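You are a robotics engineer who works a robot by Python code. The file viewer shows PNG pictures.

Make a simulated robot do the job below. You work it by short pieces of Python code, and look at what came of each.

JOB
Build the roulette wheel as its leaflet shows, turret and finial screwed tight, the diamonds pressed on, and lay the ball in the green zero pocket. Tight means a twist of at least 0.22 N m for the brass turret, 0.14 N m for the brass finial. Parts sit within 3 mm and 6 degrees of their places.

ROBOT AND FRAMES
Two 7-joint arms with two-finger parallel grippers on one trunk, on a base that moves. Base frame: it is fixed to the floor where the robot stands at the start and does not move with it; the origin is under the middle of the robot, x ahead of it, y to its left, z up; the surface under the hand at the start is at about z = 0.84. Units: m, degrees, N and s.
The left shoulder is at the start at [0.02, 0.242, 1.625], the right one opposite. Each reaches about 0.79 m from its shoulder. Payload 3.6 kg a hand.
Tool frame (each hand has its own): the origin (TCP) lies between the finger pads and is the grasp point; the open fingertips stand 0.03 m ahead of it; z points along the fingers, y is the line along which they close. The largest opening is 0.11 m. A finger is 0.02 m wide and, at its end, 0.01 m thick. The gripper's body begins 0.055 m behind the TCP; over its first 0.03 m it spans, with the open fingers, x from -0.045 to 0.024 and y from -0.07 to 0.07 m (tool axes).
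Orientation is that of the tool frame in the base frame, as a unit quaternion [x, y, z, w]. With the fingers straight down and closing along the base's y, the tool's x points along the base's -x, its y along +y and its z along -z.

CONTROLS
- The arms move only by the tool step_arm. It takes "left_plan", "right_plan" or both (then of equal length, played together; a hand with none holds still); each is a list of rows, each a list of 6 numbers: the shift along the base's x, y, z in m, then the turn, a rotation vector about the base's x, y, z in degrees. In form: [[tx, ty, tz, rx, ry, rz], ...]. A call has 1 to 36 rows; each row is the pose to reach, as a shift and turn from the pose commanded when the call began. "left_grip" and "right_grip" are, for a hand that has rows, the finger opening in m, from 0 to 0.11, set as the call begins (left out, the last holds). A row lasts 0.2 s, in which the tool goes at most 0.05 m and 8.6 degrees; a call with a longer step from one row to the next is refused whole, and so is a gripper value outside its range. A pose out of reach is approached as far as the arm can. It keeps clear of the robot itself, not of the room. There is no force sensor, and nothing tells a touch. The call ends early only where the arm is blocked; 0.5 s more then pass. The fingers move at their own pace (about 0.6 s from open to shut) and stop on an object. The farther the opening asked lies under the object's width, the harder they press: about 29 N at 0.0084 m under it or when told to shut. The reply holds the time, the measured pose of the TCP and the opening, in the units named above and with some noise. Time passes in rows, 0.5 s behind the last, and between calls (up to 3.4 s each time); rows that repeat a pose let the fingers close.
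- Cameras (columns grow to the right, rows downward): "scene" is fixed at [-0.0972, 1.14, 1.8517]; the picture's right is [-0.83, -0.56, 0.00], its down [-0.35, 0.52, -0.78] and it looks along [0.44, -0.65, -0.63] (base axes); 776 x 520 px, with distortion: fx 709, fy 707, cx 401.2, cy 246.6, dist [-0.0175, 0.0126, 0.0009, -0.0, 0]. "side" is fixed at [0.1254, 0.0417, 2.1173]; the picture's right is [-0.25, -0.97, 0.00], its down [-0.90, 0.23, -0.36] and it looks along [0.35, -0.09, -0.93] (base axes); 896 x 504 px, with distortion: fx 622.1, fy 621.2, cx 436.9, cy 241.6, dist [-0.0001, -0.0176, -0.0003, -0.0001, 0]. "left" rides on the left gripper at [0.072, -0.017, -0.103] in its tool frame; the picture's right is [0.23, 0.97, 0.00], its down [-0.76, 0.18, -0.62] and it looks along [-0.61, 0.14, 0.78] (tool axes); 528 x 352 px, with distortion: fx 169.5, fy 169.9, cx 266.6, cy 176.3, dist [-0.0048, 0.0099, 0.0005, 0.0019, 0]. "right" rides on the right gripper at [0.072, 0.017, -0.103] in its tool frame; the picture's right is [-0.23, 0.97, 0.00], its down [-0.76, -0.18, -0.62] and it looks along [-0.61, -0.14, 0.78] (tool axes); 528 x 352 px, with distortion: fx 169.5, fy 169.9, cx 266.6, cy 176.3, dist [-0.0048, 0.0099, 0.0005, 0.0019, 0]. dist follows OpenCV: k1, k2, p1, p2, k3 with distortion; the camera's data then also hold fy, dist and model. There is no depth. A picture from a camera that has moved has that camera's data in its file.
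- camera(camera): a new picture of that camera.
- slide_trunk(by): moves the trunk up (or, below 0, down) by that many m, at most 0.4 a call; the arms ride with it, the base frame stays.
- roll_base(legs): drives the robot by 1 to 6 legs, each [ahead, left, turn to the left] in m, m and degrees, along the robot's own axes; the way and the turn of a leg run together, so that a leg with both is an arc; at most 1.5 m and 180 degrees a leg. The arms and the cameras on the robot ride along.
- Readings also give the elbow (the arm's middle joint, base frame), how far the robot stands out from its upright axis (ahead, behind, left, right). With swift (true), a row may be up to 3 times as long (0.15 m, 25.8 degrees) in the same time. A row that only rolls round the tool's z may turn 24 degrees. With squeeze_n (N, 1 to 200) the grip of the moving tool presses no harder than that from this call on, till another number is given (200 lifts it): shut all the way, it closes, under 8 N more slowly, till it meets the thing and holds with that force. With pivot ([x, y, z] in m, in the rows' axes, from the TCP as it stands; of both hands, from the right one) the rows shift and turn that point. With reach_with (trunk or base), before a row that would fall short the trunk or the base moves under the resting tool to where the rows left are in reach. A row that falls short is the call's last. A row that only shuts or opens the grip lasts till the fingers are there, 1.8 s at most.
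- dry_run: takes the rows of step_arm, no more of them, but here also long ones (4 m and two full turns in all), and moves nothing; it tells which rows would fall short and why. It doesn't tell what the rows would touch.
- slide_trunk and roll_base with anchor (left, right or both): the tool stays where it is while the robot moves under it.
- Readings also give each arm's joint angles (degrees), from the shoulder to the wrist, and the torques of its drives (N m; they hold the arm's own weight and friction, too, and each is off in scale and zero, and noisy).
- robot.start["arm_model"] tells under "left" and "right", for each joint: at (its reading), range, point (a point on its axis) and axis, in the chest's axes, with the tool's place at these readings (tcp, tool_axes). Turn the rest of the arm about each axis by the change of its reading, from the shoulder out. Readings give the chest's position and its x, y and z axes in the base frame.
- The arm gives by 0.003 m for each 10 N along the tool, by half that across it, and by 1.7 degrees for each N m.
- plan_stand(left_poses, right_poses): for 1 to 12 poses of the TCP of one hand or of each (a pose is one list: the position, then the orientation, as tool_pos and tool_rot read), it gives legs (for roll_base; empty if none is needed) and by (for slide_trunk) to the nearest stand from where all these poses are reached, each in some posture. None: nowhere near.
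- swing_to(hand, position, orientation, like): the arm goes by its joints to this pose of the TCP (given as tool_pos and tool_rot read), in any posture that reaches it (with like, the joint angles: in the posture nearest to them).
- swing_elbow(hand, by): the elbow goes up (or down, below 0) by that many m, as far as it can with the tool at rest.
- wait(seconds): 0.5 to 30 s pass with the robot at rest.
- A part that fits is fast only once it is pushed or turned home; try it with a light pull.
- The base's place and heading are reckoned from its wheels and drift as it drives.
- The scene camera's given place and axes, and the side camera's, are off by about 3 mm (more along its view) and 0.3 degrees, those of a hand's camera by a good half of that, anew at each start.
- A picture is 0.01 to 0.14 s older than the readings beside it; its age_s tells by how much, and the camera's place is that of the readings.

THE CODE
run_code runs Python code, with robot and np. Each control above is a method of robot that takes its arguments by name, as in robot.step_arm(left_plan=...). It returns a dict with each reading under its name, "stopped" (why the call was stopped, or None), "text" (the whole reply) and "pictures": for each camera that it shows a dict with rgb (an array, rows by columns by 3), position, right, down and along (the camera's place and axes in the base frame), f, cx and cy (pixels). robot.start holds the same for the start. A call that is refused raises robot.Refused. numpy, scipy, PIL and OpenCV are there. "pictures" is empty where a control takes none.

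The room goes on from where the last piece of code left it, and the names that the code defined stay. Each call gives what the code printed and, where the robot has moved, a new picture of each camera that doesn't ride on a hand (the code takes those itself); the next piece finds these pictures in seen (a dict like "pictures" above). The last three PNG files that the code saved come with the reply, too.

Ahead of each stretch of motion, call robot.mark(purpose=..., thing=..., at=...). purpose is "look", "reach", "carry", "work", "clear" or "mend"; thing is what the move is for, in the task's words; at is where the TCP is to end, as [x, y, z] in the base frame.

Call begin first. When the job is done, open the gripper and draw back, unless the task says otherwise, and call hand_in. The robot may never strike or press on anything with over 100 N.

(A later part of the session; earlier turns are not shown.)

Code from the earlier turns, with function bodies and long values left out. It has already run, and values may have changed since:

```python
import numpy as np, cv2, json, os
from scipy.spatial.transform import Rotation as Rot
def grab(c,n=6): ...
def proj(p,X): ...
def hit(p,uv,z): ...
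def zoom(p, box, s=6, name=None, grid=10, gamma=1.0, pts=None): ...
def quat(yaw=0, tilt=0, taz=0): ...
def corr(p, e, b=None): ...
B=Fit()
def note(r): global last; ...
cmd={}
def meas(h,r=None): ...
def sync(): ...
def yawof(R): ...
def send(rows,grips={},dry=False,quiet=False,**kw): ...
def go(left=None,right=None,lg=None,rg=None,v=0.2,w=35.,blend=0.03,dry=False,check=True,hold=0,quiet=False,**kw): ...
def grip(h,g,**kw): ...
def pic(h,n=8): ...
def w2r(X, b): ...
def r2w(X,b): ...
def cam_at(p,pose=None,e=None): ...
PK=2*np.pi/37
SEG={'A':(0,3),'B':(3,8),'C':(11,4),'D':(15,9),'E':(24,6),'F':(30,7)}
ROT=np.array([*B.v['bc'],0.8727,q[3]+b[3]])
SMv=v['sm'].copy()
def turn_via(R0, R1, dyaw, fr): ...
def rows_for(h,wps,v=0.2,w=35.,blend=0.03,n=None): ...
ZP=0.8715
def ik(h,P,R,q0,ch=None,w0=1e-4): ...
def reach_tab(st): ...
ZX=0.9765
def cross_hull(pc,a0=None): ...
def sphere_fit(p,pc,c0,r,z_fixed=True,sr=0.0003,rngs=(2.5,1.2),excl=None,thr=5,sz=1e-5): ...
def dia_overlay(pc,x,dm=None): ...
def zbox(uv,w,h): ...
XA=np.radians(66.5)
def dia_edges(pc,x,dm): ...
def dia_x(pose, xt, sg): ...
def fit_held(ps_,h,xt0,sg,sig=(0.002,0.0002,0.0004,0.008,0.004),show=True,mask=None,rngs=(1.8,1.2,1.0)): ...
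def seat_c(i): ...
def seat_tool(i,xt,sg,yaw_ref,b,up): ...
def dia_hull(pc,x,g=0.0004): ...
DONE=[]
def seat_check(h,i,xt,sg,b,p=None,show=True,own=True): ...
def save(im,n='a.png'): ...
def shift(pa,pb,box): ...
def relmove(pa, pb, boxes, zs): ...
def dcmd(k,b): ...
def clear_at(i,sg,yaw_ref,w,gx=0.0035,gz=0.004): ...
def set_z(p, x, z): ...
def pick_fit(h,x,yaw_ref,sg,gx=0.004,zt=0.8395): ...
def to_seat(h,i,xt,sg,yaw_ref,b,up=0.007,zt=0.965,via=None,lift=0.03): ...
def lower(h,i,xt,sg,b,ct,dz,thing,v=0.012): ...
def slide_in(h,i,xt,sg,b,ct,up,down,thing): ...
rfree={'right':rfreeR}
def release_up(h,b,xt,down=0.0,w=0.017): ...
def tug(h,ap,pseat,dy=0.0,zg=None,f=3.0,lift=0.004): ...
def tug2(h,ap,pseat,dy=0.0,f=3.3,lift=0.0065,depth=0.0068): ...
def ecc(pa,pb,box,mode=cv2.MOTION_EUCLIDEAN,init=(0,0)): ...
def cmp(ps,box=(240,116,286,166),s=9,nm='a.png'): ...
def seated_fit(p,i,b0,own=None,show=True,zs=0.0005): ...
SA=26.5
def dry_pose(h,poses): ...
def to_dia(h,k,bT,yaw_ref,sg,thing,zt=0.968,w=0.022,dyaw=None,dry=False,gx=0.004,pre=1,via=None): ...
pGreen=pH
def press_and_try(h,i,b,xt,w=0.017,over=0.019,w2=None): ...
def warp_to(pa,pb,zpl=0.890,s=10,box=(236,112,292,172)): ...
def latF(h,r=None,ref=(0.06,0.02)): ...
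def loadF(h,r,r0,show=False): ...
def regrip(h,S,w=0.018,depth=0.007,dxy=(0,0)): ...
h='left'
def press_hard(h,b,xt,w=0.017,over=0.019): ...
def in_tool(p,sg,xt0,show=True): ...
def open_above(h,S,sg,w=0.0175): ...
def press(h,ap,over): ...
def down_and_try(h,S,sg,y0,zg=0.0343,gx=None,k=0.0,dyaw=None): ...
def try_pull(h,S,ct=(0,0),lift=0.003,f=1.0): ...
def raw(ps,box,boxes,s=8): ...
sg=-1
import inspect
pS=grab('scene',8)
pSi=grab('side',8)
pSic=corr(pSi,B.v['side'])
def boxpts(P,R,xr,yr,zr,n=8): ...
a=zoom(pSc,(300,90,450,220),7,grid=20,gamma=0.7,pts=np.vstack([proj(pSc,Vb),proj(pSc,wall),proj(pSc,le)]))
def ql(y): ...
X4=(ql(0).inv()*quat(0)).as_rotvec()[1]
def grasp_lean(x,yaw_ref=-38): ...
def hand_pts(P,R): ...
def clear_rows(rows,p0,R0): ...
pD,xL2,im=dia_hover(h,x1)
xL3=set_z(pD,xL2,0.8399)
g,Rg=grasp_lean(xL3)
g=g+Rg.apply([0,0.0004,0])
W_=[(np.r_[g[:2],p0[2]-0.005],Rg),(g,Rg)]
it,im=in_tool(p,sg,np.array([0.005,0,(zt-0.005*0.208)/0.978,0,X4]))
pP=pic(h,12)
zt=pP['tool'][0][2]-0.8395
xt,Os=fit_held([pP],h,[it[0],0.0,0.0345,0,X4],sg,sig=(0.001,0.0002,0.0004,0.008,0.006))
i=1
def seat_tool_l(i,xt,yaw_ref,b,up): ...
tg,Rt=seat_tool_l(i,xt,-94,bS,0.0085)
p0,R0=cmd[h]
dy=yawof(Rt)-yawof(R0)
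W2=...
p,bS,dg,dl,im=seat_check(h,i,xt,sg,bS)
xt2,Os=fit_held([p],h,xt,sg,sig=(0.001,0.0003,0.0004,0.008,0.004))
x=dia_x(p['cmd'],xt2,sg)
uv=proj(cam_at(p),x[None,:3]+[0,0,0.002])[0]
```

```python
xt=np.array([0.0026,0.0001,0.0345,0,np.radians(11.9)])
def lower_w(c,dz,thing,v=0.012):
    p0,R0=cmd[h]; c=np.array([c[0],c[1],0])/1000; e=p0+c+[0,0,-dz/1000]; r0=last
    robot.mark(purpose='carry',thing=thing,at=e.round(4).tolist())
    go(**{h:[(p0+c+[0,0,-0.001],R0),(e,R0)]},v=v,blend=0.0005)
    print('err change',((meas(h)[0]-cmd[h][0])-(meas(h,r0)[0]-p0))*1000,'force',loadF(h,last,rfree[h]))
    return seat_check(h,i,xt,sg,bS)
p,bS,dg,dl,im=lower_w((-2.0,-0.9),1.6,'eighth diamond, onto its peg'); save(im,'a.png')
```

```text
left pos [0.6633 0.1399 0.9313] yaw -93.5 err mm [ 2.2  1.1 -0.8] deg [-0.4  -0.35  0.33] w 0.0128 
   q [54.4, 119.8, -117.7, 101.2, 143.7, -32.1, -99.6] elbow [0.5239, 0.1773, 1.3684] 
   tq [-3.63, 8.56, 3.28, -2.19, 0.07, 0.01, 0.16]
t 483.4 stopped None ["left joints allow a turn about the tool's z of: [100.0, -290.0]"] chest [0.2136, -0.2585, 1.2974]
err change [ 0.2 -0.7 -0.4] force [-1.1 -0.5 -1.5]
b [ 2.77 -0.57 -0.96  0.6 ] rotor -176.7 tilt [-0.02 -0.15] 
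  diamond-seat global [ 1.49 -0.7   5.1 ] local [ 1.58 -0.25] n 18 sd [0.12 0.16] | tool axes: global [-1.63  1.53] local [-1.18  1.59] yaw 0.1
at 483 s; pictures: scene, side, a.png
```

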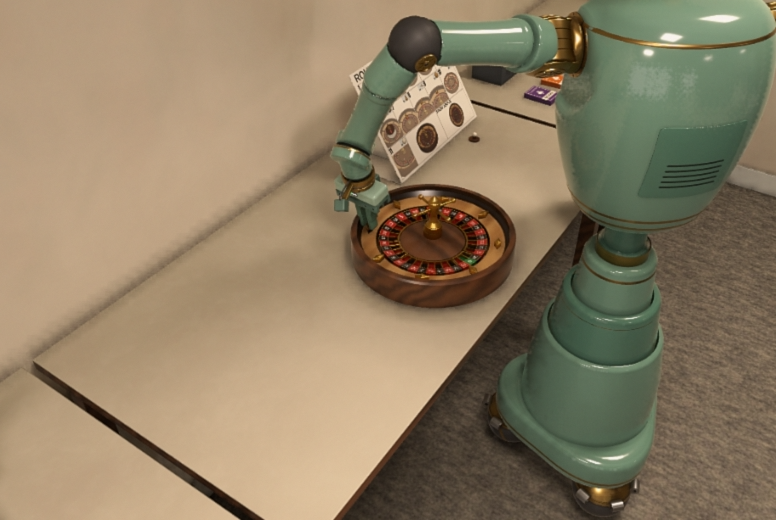

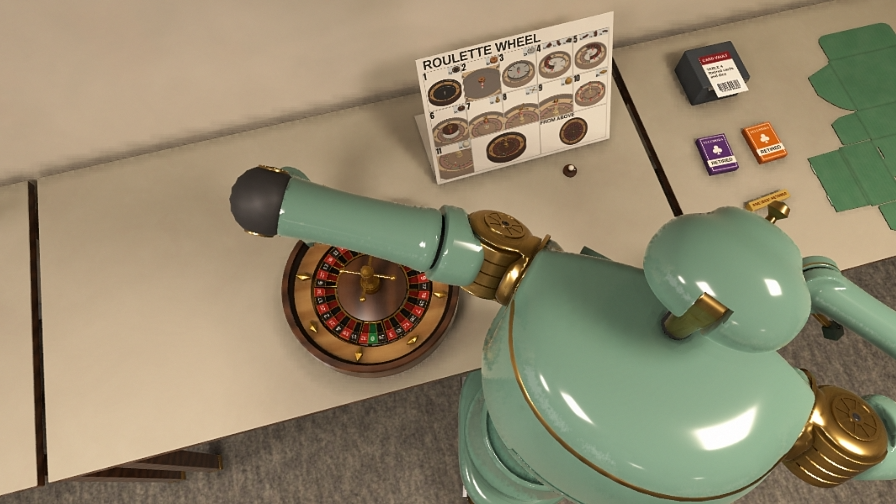

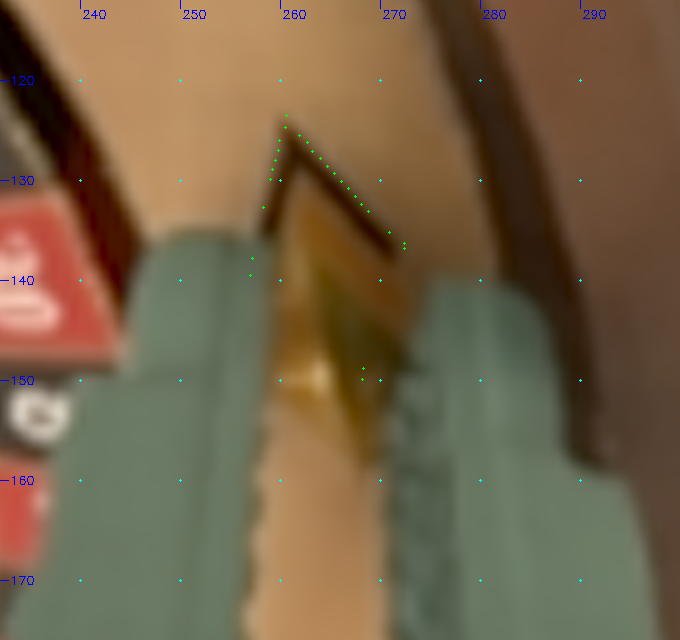

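```python
def lower_w(c,dz,thing,v=0.012,z1=0.001):
    p0,R0=cmd[h]; c=np.array([c[0],c[1],0])/1000; e=p0+c+[0,0,-dz/1000]; r0=last
    robot.mark(purpose='carry',thing=thing,at=e.round(4).tolist())
    go(**{h:[(p0+c+[0,0,-z1],R0),(e,R0)]},v=v,blend=0.0005)
    print('err change',((meas(h)[0]-cmd[h][0])-(meas(h,r0)[0]-p0))*1000,'force',loadF(h,last,rfree[h]))
    return seat_check(h,i,xt,sg,bS)
p,bS,dg,dl,im=lower_w((-1.2,0.2),5.6,'eighth diamond, onto its peg',v=0.008,z1=0.0003); save(im,'a.png')
```

```text
left pos [0.6614 0.141  0.9282] yaw -93.5 err mm [1.5 2.  1.7] deg [-0.47 -0.43  0.26] w 0.0128 
   q [55.5, 119.4, -119.1, 100.7, 143.8, -31.5, -100.4] elbow [0.5197, 0.1737, 1.3675] 
   tq [-3.74, 8.99, 2.37, -2.31, -0.1, 0.1, 0.17]
t 484.9 stopped None ["left joints allow a turn about the tool's z of: [100.0, -290.0]"] chest [0.2132, -0.259, 1.2975]
err change [-0.7  0.9  2.5] force [ 0.8 -0.4  1. ]
b [ 2.8  -0.4   0.16  0.8 ] rotor -177.1 tilt [-0.24 -0.25] 
  diamond-seat global [ 0.37 -0.44  0.64] local [ 0.26 -0.56] n 4 sd [0.6  0.55] | tool axes: global [-0.54  0.4 ] local [-0.66  0.29] yaw 0.1
at 485 s; pictures: scene, side, a.png
```

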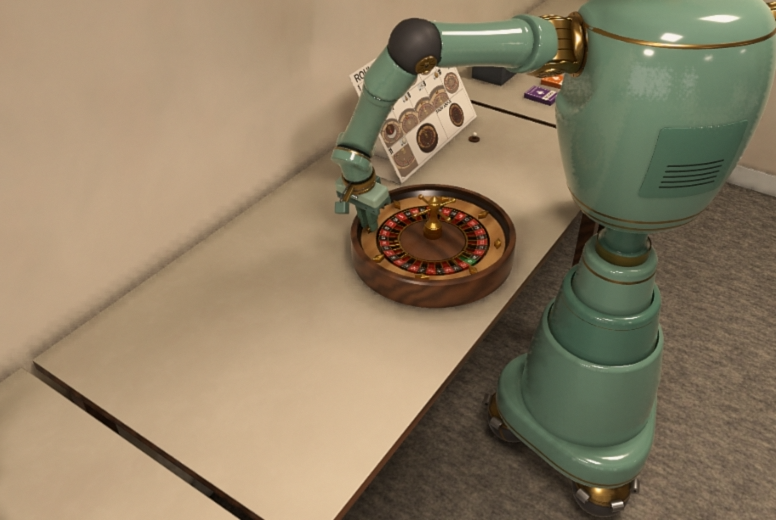

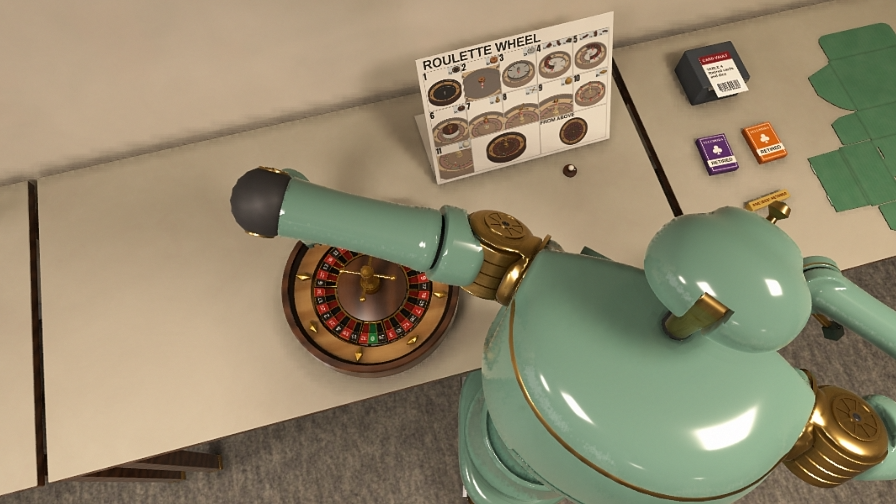

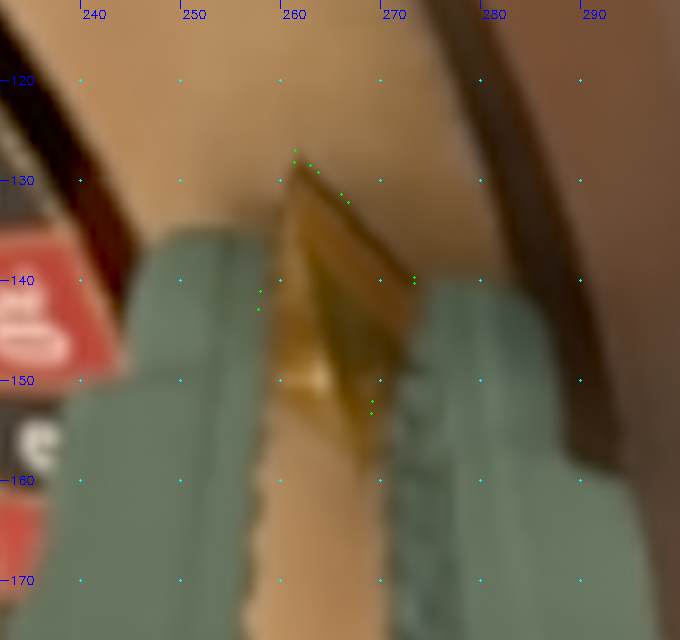

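```python
p_prev=p
p,bS,dg,dl,im=lower_w((-0.1,0.0),2.2,'eighth diamond, onto its peg',v=0.008,z1=0.0003); save(im,'a.png')
print(shift(p_prev,p,(215,125,243,165)),shift(p_prev,p,(260,136,270,156)))
```

```text
left pos [0.6613 0.1409 0.928 ] yaw -93.5 err mm [1.5 1.9 3.7] deg [-0.32 -0.6   0.28] w 0.0128 
   q [55.4, 119.3, -119.1, 100.7, 143.6, -31.2, -100.3] elbow [0.5197, 0.1737, 1.3675] 
   tq [-2.91, 6.73, 1.71, -1.77, -0.12, 0.19, 0.13]
t 485.8 stopped None ["left joints allow a turn about the tool's z of: [100.0, -290.0]"] chest [0.2136, -0.2587, 1.2975]
err change [ 2.22044605e-13 -1.00000000e-01  2.00000000e+00] force [1.1 0.1 8.8]
b [ 2.88 -0.4   1.7   1.09] rotor -177.2 tilt [-0.2  -0.34] 
  diamond-seat global [ 0.39 -0.37 -0.02] local [ 0.08 -0.72] n 3 sd [0.61 0.55] | tool axes: global [-0.34  0.41] local [-0.69  0.12] yaw 0.1
[-0.13  0.15] [0.03 0.06]
at 486 s; pictures: scene, side, a.png
```

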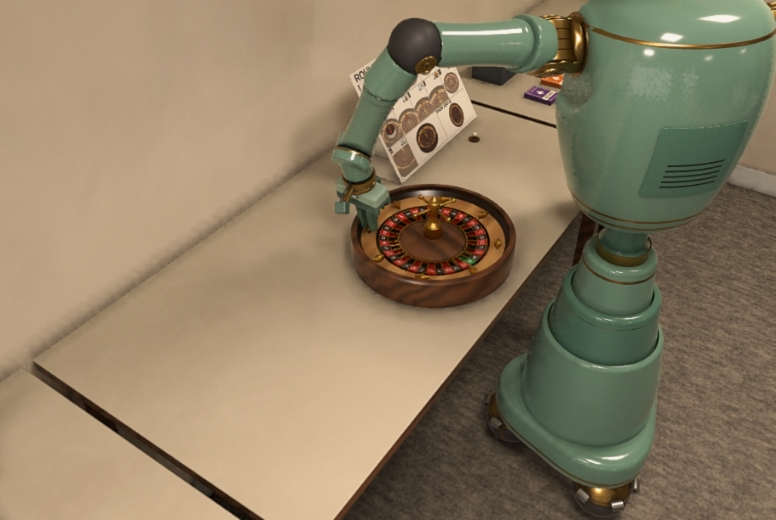

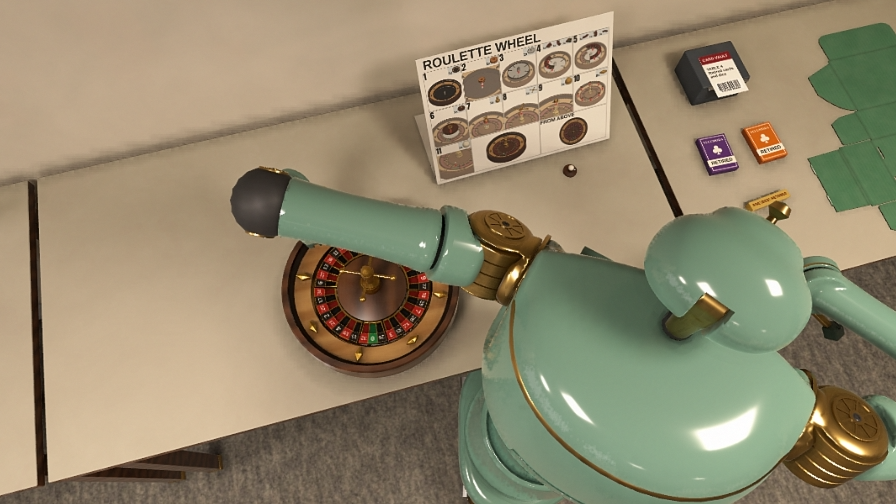

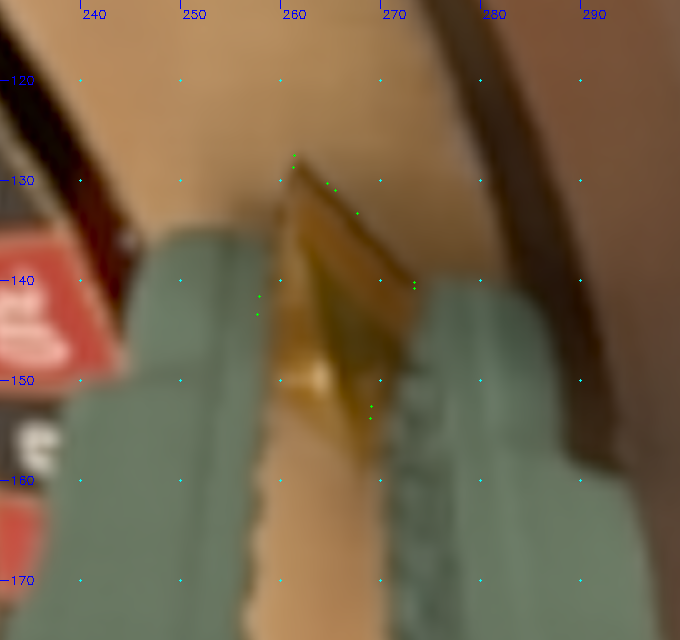

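```python
p_prev=p; p0,R0=cmd[h]
robot.mark(purpose='carry',thing='eighth diamond, onto its peg',at=(p0+[0,-0.0013,0]).round(4).tolist())
c=np.array([0.0,-0.0013])
send({h:[[*(c*0.2),0.002,0,0,0],[*(c*0.7),0.002,0,0,0],[*c,0.002,0,0,0],[*c,0.001,0,0,0],[*c,0.0003,0,0,0]]})
print('force',loadF(h,last,rfree[h]))
p,bS,dg,dl,im=seat_check(h,i,xt,sg,bS); save(im,'a.png')
print(shift(p_prev,p,(215,125,243,165)),shift(p_prev,p,(260,136,270,156)))
```

```text
left pos [0.6605 0.1397 0.927 ] yaw -93.5 err mm [0.7 2.  2.4] deg [-0.31 -0.44  0.26] w 0.0128 
   q [55.2, 119.2, -119.0, 100.9, 143.4, -31.2, -100.0] elbow [0.5225, 0.1779, 1.3665] 
   tq [-2.7, 6.59, 2.28, -1.85, -0.09, 0.16, 0.14]
t 486.9 stopped None ["left joints allow a turn about the tool's z of: [100.0, -290.0]"] chest [0.2139, -0.2585, 1.2975]
force [0.6 0.1 7.5]
b [2.71 0.27 1.62 1.3 ] rotor -177.1 tilt [-0.17 -0.29] 
  diamond-seat global [ 0.18 -0.96  0.2 ] local [ 0.1  -1.05] n 7 sd [0.6  0.54] | tool axes: global [-0.97  0.24] local [-1.06  0.17] yaw 0.1
[ 0.22 -0.41] [-0.05  0.01]
at 487 s; pictures: scene, side, a.png
```

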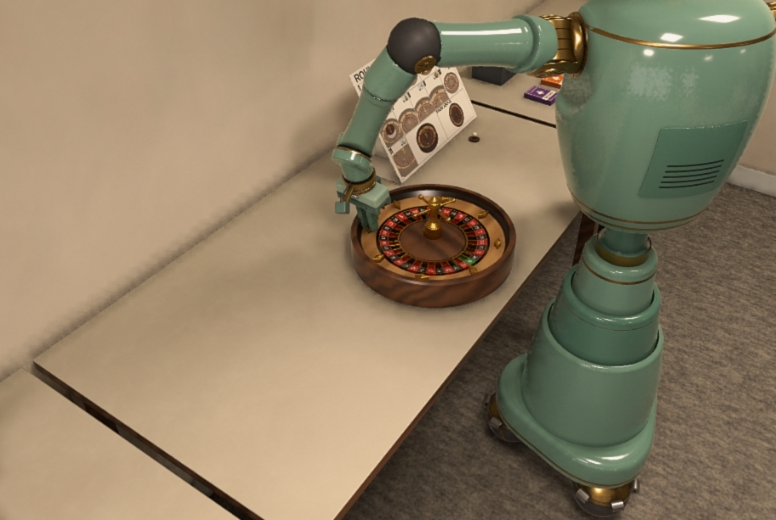

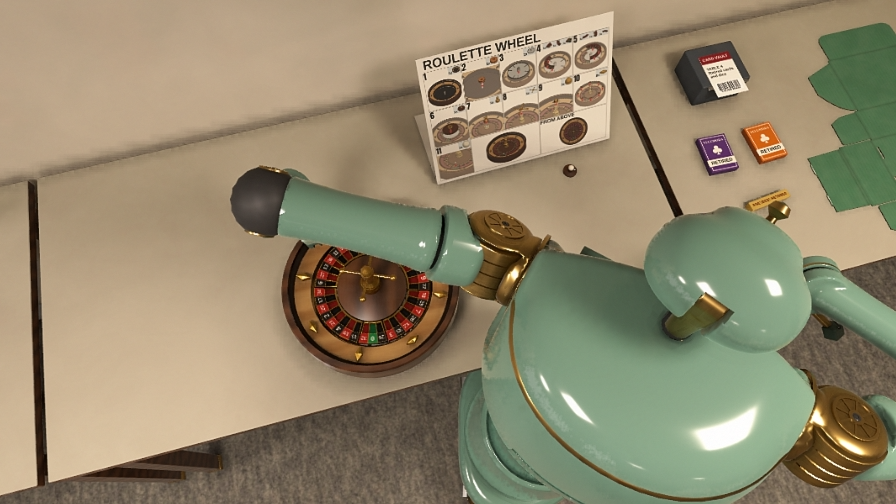

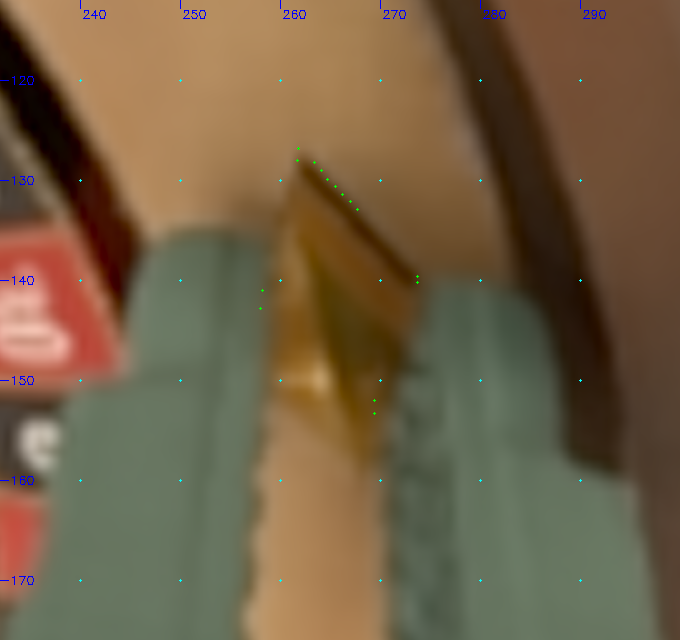

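```python
save(zoom(p,(0,0,528,352),2,grid=None,gamma=0.7),'a.png')
```

```text
at 487 s; pictures: a.png
```

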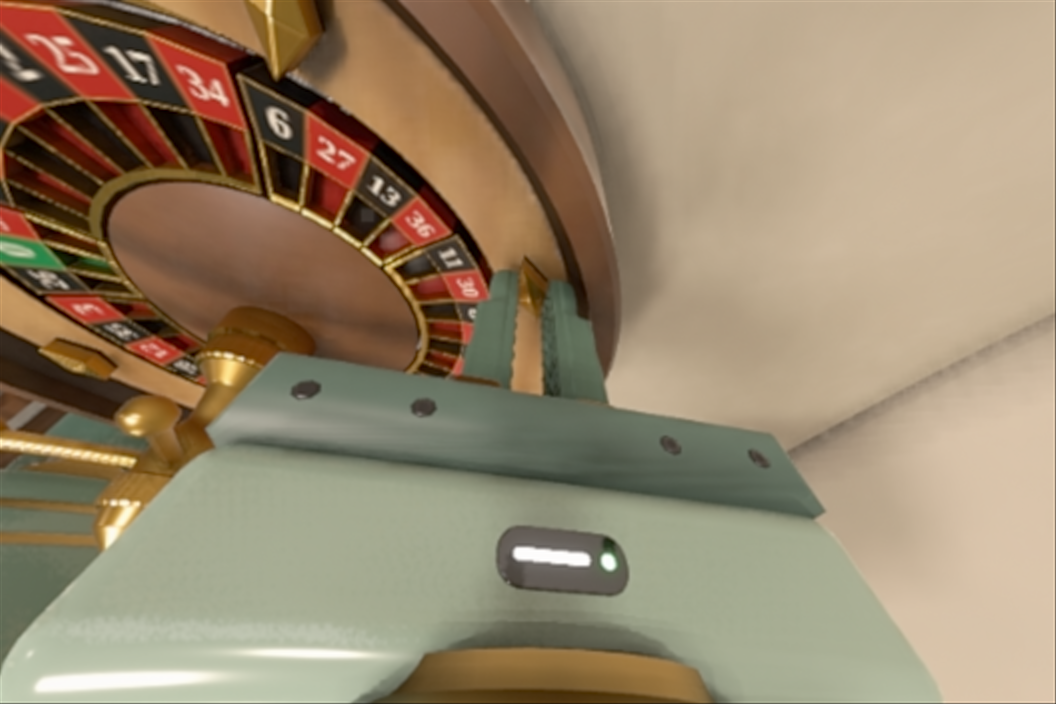

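```python
from scipy.optimize import least_squares
def relpose(pa,pb,centres,half=11,z=0.886):
    pc=pa['cam']; X=[];D=[]
    for u,v in centres:
        try: d=shift(pa,pb,(u-half,v-half,u+half,v+half))
        except Exception: continue
        X.append(hit(pc,np.array([[u,v]],float),z)[0]); D.append(d)
    X=np.array(X); D=np.array(D); uv0=proj(pc,X); o=r2w(pa['cmd'][0],pa['b'])
    def f(w):
        Xp=Rot.from_rotvec(-w[3:]).apply(X-o-w[:3])+o
        return np.r_[((proj(pc,Xp)-uv0-D)/0.06).ravel(),w[3:]/0.003]
    s=least_squares(f,np.zeros(6),loss='soft_l1',x_scale=0.001); C=np.linalg.inv(s.jac.T@s.jac)
    print('TCP shift mm',(s.x[:3]*1000).round(2),'sd',(np.sqrt(np.diag(C))[:3]*1000).round(2),'rot deg',np.degrees(s.x[3:]).round(2),'rms',np.sqrt(np.mean(s.fun**2)).round(2),len(X))
cs=[(x//2,y//2) for x,y in [(65,50),(130,62),(200,85),(280,125),(335,155),(380,190),(420,222),(448,258),(30,250),(50,280),(85,310),(130,335),(160,352),(60,140),(140,140),(210,150),(300,190),(360,235),(405,285),(30,190),(80,200)]]
relpose(p_prev,p,cs)
for pp in (p_prev,p):
    b_=pp['b'].copy()
    for k in range(2): 
        _,b_,dg_,dl_,_=seat_check(h,i,xt,sg,b_,p=pp,show=False)
    print((dg_*1000).round(2),(b_*1000).round(2),np.degrees(pp['t2']).round(2))
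```

```text
TCP shift mm [-0.19 -0.82 -0.47] sd [0.03 0.04 0.07] rot deg [-0.03  0.17 -0.04] rms 3.06 21
[ 0.5  -0.27  0.18] [ 3.02 -0.38  1.91  1.71] [-0.17 -0.36]
[ 0.1  -1.06  0.23] [2.66 0.09 1.65 1.79] [-0.13 -0.28]
at 487 s; pictures: none, as the robot has not moved
```

```python
Pm,Rm=meas(h); p0,R0=cmd[h]; xt[0]=0.003
cD=Pm+R0.apply(xt[:3]); Rv=quat(yawof(R0)); print(cD)
ap=np.r_[cD[:2]-[0.0003,0.0],0.9325]
robot.mark(purpose='reach',thing='top of the diamond, to press it home',at=(ap+[0,0,0.004]).round(4).tolist())
def rowto(P,R): return [*(P-p0),*np.degrees((R*R0.inv()).as_rotvec())]
top=np.r_[ap[:2]-[0.0004,0.001],0.9385]; st=p0+[0,0,0.002]
rows=[rowto(st,R0),rowto(st,R0)]+[rowto(np.r_[st[:2]+(top[:2]-st[:2])*f,st[2]+(top[2]-st[2])*fz],turn_via(R0,Rv,0,f)) for f,fz in[(0.1,0.45),(0.55,0.85),(1,1)]]
print(robot.dry_run(left_plan=rows)['text'])
send({h:rows},{h:0.0165})
rf=last; pA=pic(h,12)
x,im=seated_fit(pA,i,np.array([0.001,0,0,0.001])); save(im,'a.png')
itA,im=in_tool(pA,sg,np.array([0.0,0,meas(h)[0][2]-0.892,0,0])); save(im,'b.png')
```

```text
[0.6603269  0.13558378 0.8926156 ]
every row is in reach
left pos [0.6603 0.1361 0.9372] yaw -94.0 err mm [ 0.7  1.5 -1.3] deg [-0.18 -0.48 -0.17] w 0.0167 
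   q [21.3, 117.1, -97.0, 110.5, 119.8, -14.0, -75.3] elbow [0.5775, 0.1307, 1.4059] 
   tq [-0.75, 12.85, 1.33, -1.84, -0.05, 0.1, 0.12]
t 488.4 stopped None ["left joints allow a turn about the tool's z of: [110.0, -290.0]"] chest [0.2146, -0.2578, 1.2984]
dia [0.6612 0.136  0.8912] ang 109.7 tilt [-0.  0.] sd [0.11 0.28 0.47] [0.4 0.  0. ] rms 0.77 48
  seat 1 t 488.4 radial -0.38 tang 1.82 z -0.52 yaw -2.9 b [ 2.1 -0.1 -1.5  1.1]
held [ 1.28 -0.63 45.45] [-2.96 -0.04] sd [0.31 0.16 0.48] rms 0.68 [47]
at 488 s; pictures: scene, side, a.png, b.png
```

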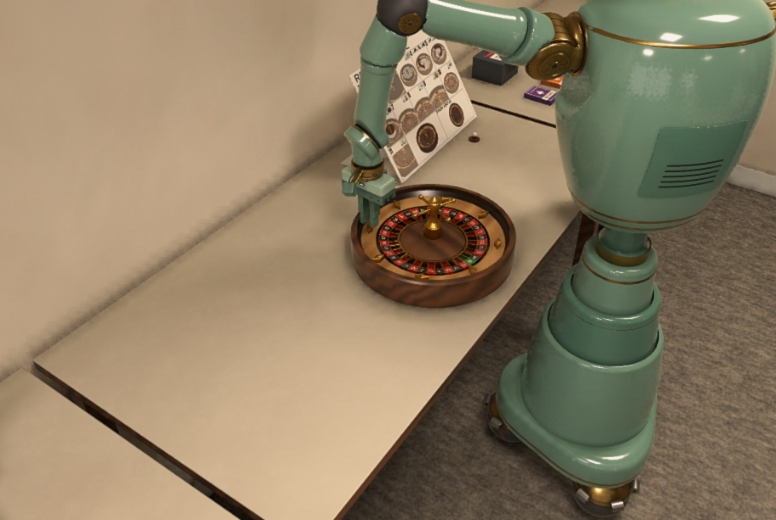

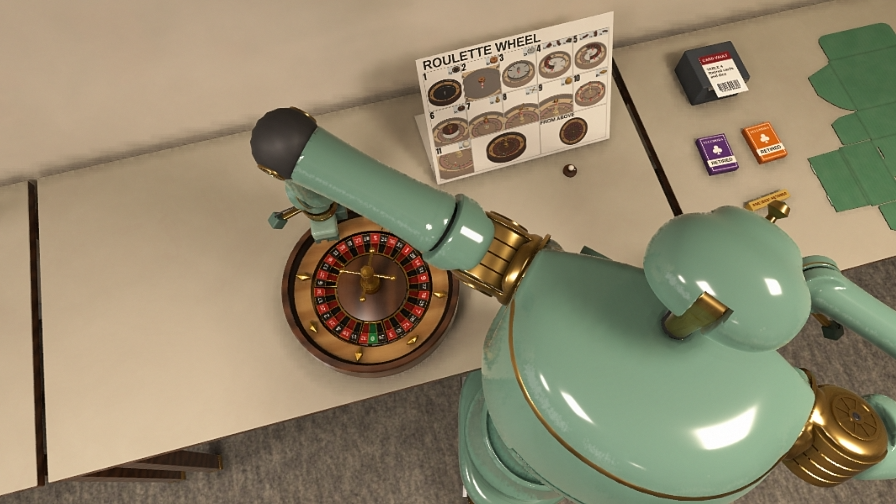

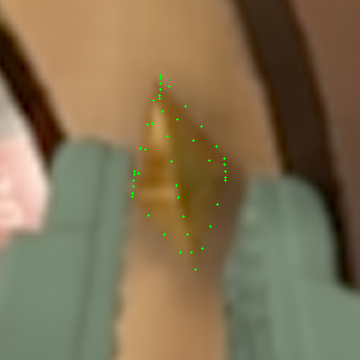

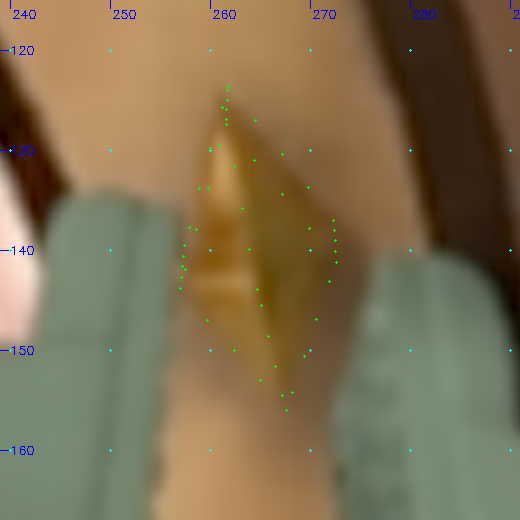

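```python
mseat=meas(h)[0].copy(); Rs=cmd[h][1]; p0=cmd[h][0]
ap=np.r_[p0[:2]+Rs.apply([0.0005,-0.0005,0])[:2],0.9335]
press(h,ap,0.0195); blocked=bool(last['stopped']); print('top at',meas(h)[0].round(4),'blocked',blocked)
if blocked: sync()
S=dict(mseat=np.r_[mseat[:2]+Rs.apply([0,-0.0005,0])[:2],mseat[2]],Rs=Rs,ap=ap,pseat=p0.copy(),rf=rf,pA=pA,blocked=blocked,xt=np.array([0.0005,0,0.0452,0,0]))
```

```text
left pos [0.6621 0.1381 0.9324] yaw -93.9 err mm [ 2.9  3.  18.4] deg [ 0.53 -1.07 -0.09] w 0.0008 
   q [20.0, 116.1, -96.9, 109.9, 117.5, -12.1, -73.7] elbow [0.5822, 0.1278, 1.4033] 
   tq [0.1, 12.35, 2.32, -1.91, 0.08, 0.58, 0.11]
t 492.1 stopped stopped in row 12 (left hand): the arm was blocked; the commanded pose is now the measured one ["left joints allow a turn about the tool's z of: [110.0, -290.0]", 'stopped in row 12 (left hand): the arm was blocked; the commanded pose is now the measured one'] chest [0.2141, -0.2577, 1.2971]
!!! SHORT
re-synced
force [-1.9  2.1  0.8]
top at [0.6621 0.1381 0.9324] blocked True
at 492 s; pictures: scene, side
```

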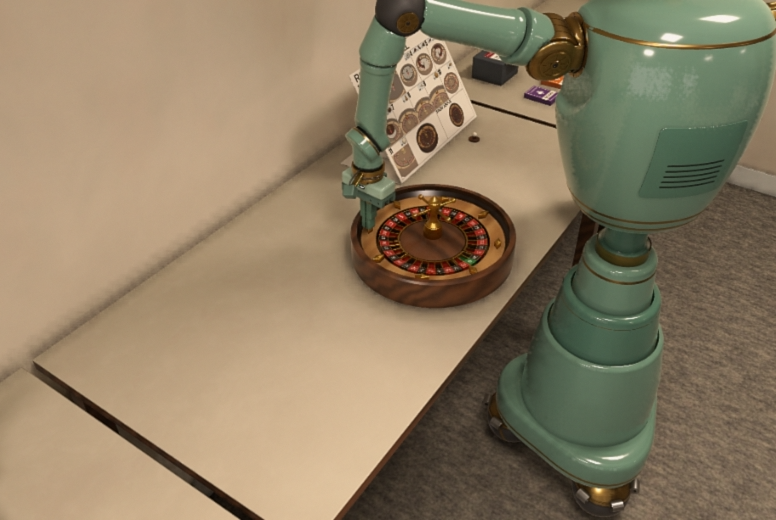

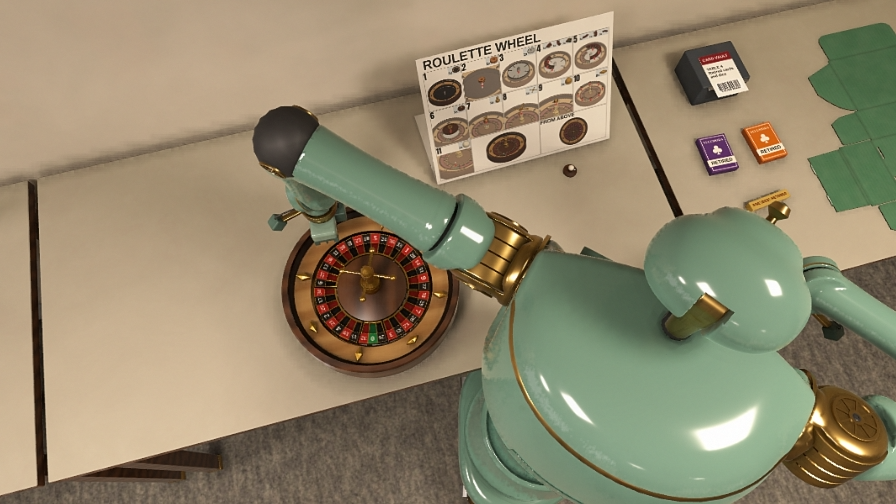

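```python
im=open_above(h,S,sg,0.0165); save(im,'a.png'); print(S['it'], S['xt'][2]+(meas(h)[0][2]-S['mseat'][2]))
```

```text
left pos [0.6582 0.1358 0.9361] yaw -93.8 err mm [-1.6 -0.3  1.7] deg [-0.09 -0.4  -0.01] w 0.0166 
   q [22.6, 116.8, -98.1, 110.2, 119.3, -14.3, -75.1] elbow [0.5775, 0.1309, 1.4048] 
   tq [-1.62, 12.5, 1.78, -1.61, -0.08, 0.14, 0.14]
t 493.2 stopped None ["left joints allow a turn about the tool's z of: [110.0, -290.0]"] chest [0.2146, -0.2588, 1.2977]
held [-1.12  2.06 44.06] [-2.08  0.03] sd [0.32 0.2  0.48] rms 0.54 [44]
[-0.00112378  0.00205594  0.04406401 -0.03638482  0.00055043] 0.04410000000000001
at 493 s; pictures: scene, side, a.png
```

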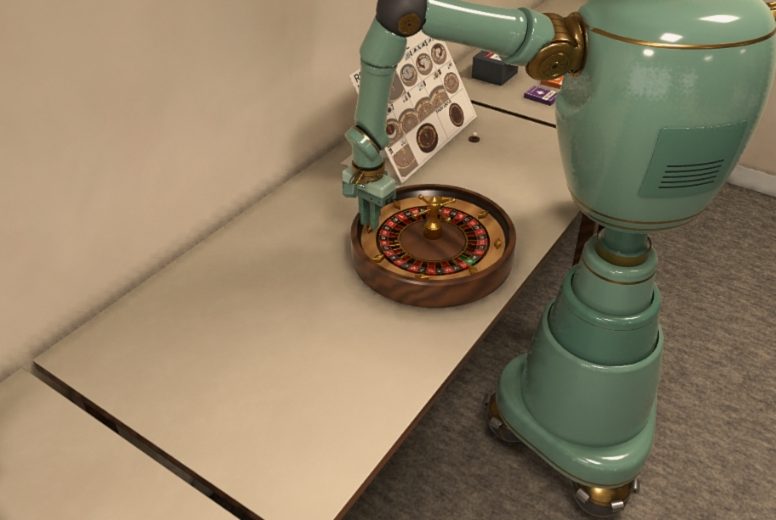

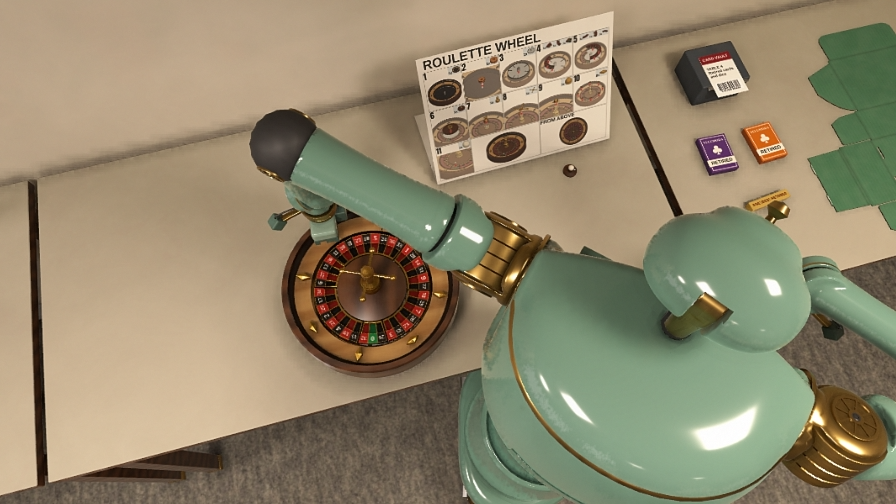

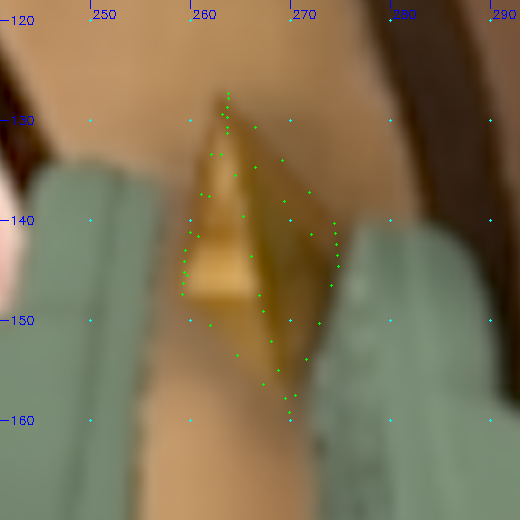

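```python
S['it'][1]=0.0019
im=down_and_try(h,S,sg,-0.0002,zg=0.0348,gx=0.0025,dyaw=-0.5); save(im,'a.png')
```

```text
left pos [0.6607 0.1327 0.9269] yaw -94.5 err mm [-0.   0.3  1.8] deg [-0.1  -0.4  -0.16] w 0.0166 
   q [20.6, 115.1, -96.9, 109.6, 117.5, -12.9, -73.5] elbow [0.5843, 0.1286, 1.3973] 
   tq [-1.19, 12.96, 1.28, -2.12, -0.02, 0.1, 0.1]
t 494.7 stopped None ["left joints allow a turn about the tool's z of: [110.0, -290.0]"] chest [0.2145, -0.2588, 1.2978]
open [ 0.2  0.  -0.2]
held [ 3.26  0.64 34.81] [-1.68 -0.01] sd [0.29 0.18 0.48] rms 0.46 [51]
at 495 s; pictures: scene, side, a.png
```

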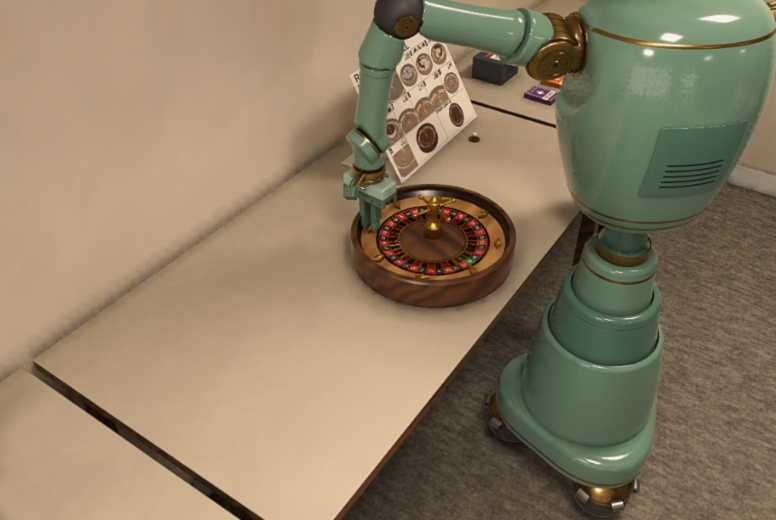

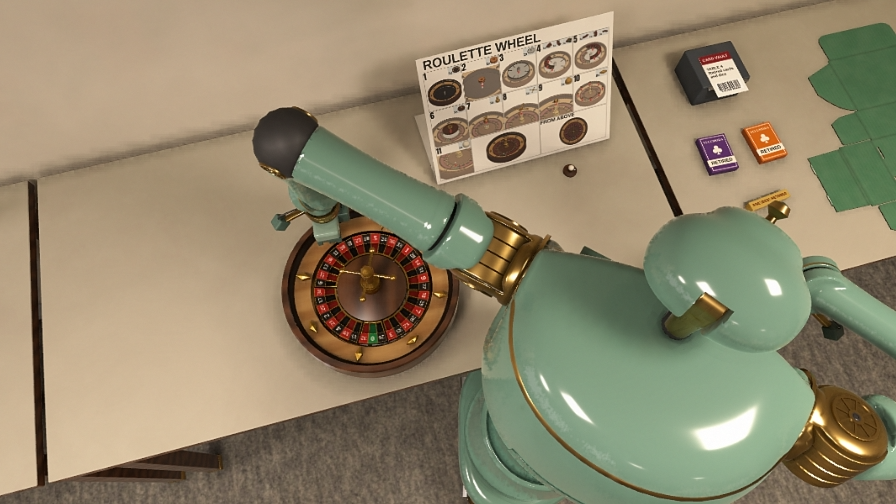

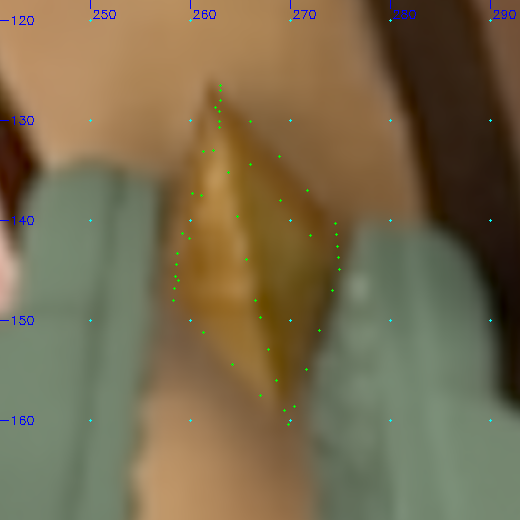

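```python
try_pull(h,S,lift=0.003)
raw([S['p0'],S['pa'],S['pb']],(245,115,290,170),[('dia',(260,130,270,152)),('ring',(205,100,243,150))])
```

```text
closed [ 0.7 -0.2  0.8] 0.0131
left pos [0.6603 0.1331 0.9295] yaw -94.3 err mm [-0.5  0.7  1.4] deg [ 0.16 -0.17  0.  ] w 0.0131 
   q [20.6, 115.6, -96.6, 109.8, 117.7, -13.5, -73.2] elbow [0.5827, 0.1285, 1.3991] 
   tq [-0.65, 13.28, 0.94, -1.3, 0.05, -0.13, 0.11]
t 497.0 stopped None ["left joints allow a turn about the tool's z of: [110.0, -290.0]"] chest [0.2148, -0.2589, 1.2978]
lifted [-1.  -1.6 -3.1]
[('dia', [-0.28, 0.35]), ('ring', [-0.31, 0.42])]
[('dia', [0.27, -1.68]), ('ring', [0.68, -1.44])]
at 497 s; pictures: scene, side, a.png
```

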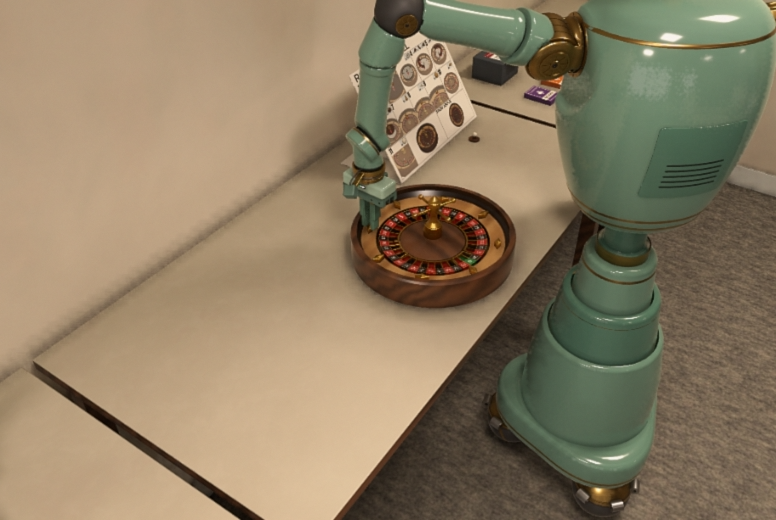

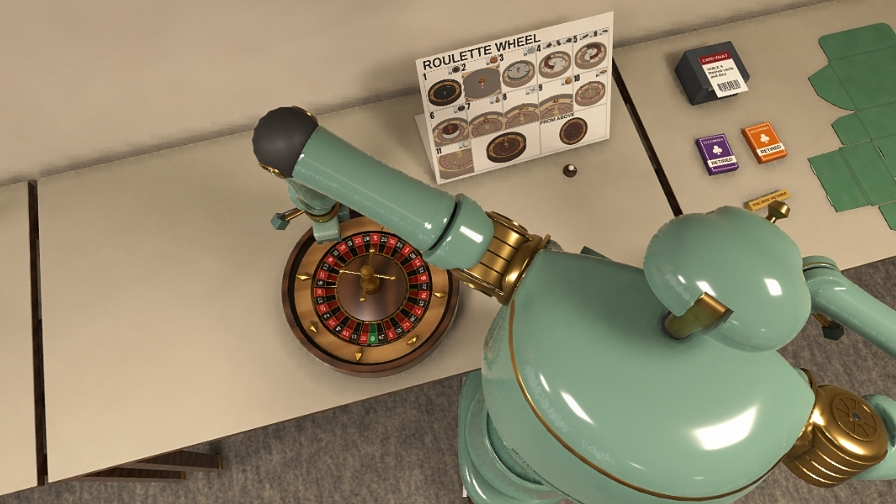

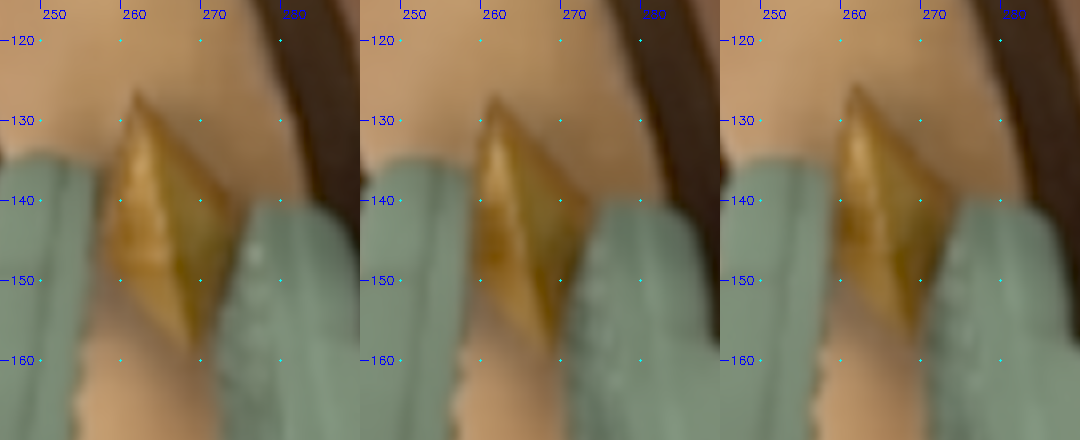

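```python
DONE.append(1)
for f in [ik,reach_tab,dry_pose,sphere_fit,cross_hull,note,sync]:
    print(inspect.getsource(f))
print({k:np.round(v,4) for k,v in SMv.items()}, ROT, ZP, PK)
pSi=grab('side',10); pSic=corr(pSi,B.v['side']); pS=grab('scene',10); pSc=corr(pS,B.v['scene'])
a=zoom(pSic,(432,138,482,182),12,grid=None,gamma=0.9); b_=zoom(pSic,(550,150,590,194),12,grid=None,gamma=0.8); save(np.hstack([a,b_]),'a.png')
save(zoom(pGreen,(0,0,528,352),2,grid=None,gamma=0.7),'b.png')
```

```text
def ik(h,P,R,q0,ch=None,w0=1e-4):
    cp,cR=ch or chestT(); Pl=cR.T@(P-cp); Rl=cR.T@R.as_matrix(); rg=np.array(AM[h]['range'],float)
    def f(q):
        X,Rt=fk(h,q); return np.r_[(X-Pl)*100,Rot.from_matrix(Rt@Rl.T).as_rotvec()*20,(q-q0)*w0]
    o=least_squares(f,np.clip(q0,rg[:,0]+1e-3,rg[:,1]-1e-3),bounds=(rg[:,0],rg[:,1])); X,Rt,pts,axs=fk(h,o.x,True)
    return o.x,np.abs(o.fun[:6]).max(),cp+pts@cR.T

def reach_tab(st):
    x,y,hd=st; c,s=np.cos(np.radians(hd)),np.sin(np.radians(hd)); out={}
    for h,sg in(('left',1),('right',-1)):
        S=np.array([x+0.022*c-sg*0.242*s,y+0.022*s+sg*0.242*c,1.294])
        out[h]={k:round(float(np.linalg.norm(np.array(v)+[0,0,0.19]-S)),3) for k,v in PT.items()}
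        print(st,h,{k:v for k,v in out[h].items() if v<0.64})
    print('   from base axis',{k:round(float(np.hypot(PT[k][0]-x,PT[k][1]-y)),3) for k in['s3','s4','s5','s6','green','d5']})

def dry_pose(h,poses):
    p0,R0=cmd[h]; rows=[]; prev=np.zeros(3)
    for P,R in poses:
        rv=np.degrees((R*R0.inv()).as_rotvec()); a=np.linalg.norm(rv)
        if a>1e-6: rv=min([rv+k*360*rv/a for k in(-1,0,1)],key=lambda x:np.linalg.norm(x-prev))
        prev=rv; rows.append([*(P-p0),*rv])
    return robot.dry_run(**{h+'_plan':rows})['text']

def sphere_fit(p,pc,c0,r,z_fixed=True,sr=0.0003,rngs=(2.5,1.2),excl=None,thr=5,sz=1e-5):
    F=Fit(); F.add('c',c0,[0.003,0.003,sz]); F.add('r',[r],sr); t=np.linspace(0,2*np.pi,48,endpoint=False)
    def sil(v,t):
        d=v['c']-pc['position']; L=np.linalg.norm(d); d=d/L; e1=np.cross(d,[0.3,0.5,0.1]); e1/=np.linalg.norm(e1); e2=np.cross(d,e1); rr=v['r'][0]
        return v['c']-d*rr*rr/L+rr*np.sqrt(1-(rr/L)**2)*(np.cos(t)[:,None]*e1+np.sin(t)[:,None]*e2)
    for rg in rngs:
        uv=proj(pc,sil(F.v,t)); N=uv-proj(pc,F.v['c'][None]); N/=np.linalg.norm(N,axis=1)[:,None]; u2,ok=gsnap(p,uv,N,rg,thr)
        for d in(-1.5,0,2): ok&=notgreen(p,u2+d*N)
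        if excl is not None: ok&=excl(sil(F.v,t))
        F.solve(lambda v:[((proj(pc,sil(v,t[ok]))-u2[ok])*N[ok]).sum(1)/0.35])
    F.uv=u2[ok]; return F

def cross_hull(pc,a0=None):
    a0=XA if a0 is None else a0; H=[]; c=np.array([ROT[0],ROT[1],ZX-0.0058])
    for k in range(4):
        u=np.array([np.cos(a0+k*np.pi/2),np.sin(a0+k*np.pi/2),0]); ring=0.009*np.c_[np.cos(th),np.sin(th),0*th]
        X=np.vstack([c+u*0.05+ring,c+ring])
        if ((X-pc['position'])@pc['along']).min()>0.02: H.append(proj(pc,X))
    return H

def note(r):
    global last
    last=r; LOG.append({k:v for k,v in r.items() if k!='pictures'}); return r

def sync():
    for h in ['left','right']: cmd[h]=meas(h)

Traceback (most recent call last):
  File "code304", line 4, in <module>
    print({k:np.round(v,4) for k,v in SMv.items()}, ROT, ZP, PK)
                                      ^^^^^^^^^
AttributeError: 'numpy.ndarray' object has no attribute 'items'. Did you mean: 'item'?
at 497 s; pictures: none, as the robot has not moved
```

```python
print(np.round(SMv,4), ROT, ZP, PK, ZX, np.degrees(XA)); print(SEG)
pSi=grab('side',10); pSic=corr(pSi,B.v['side']); pS=grab('scene',10); pSc=corr(pS,B.v['scene'])
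a=zoom(pSic,(432,138,482,182),12,grid=None,gamma=0.9); b_=zoom(pSic,(550,150,590,194),12,grid=None,gamma=0.8); save(np.hstack([a,b_]),'a.png')
save(zoom(pGreen,(0,0,528,352),2,grid=None,gamma=0.7),'b.png')
```

```text
[0.0737 0.0972 0.1174 0.0117 0.0118 0.0156 0.0015] [ 0.53133843  0.0796      0.8727     -3.08836011] 0.8715 0.16981581911296179 0.9765 66.5
{'A': (0, 3), 'B': (3, 8), 'C': (11, 4), 'D': (15, 9), 'E': (24, 6), 'F': (30, 7)}
at 497 s; pictures: a.png, b.png
```

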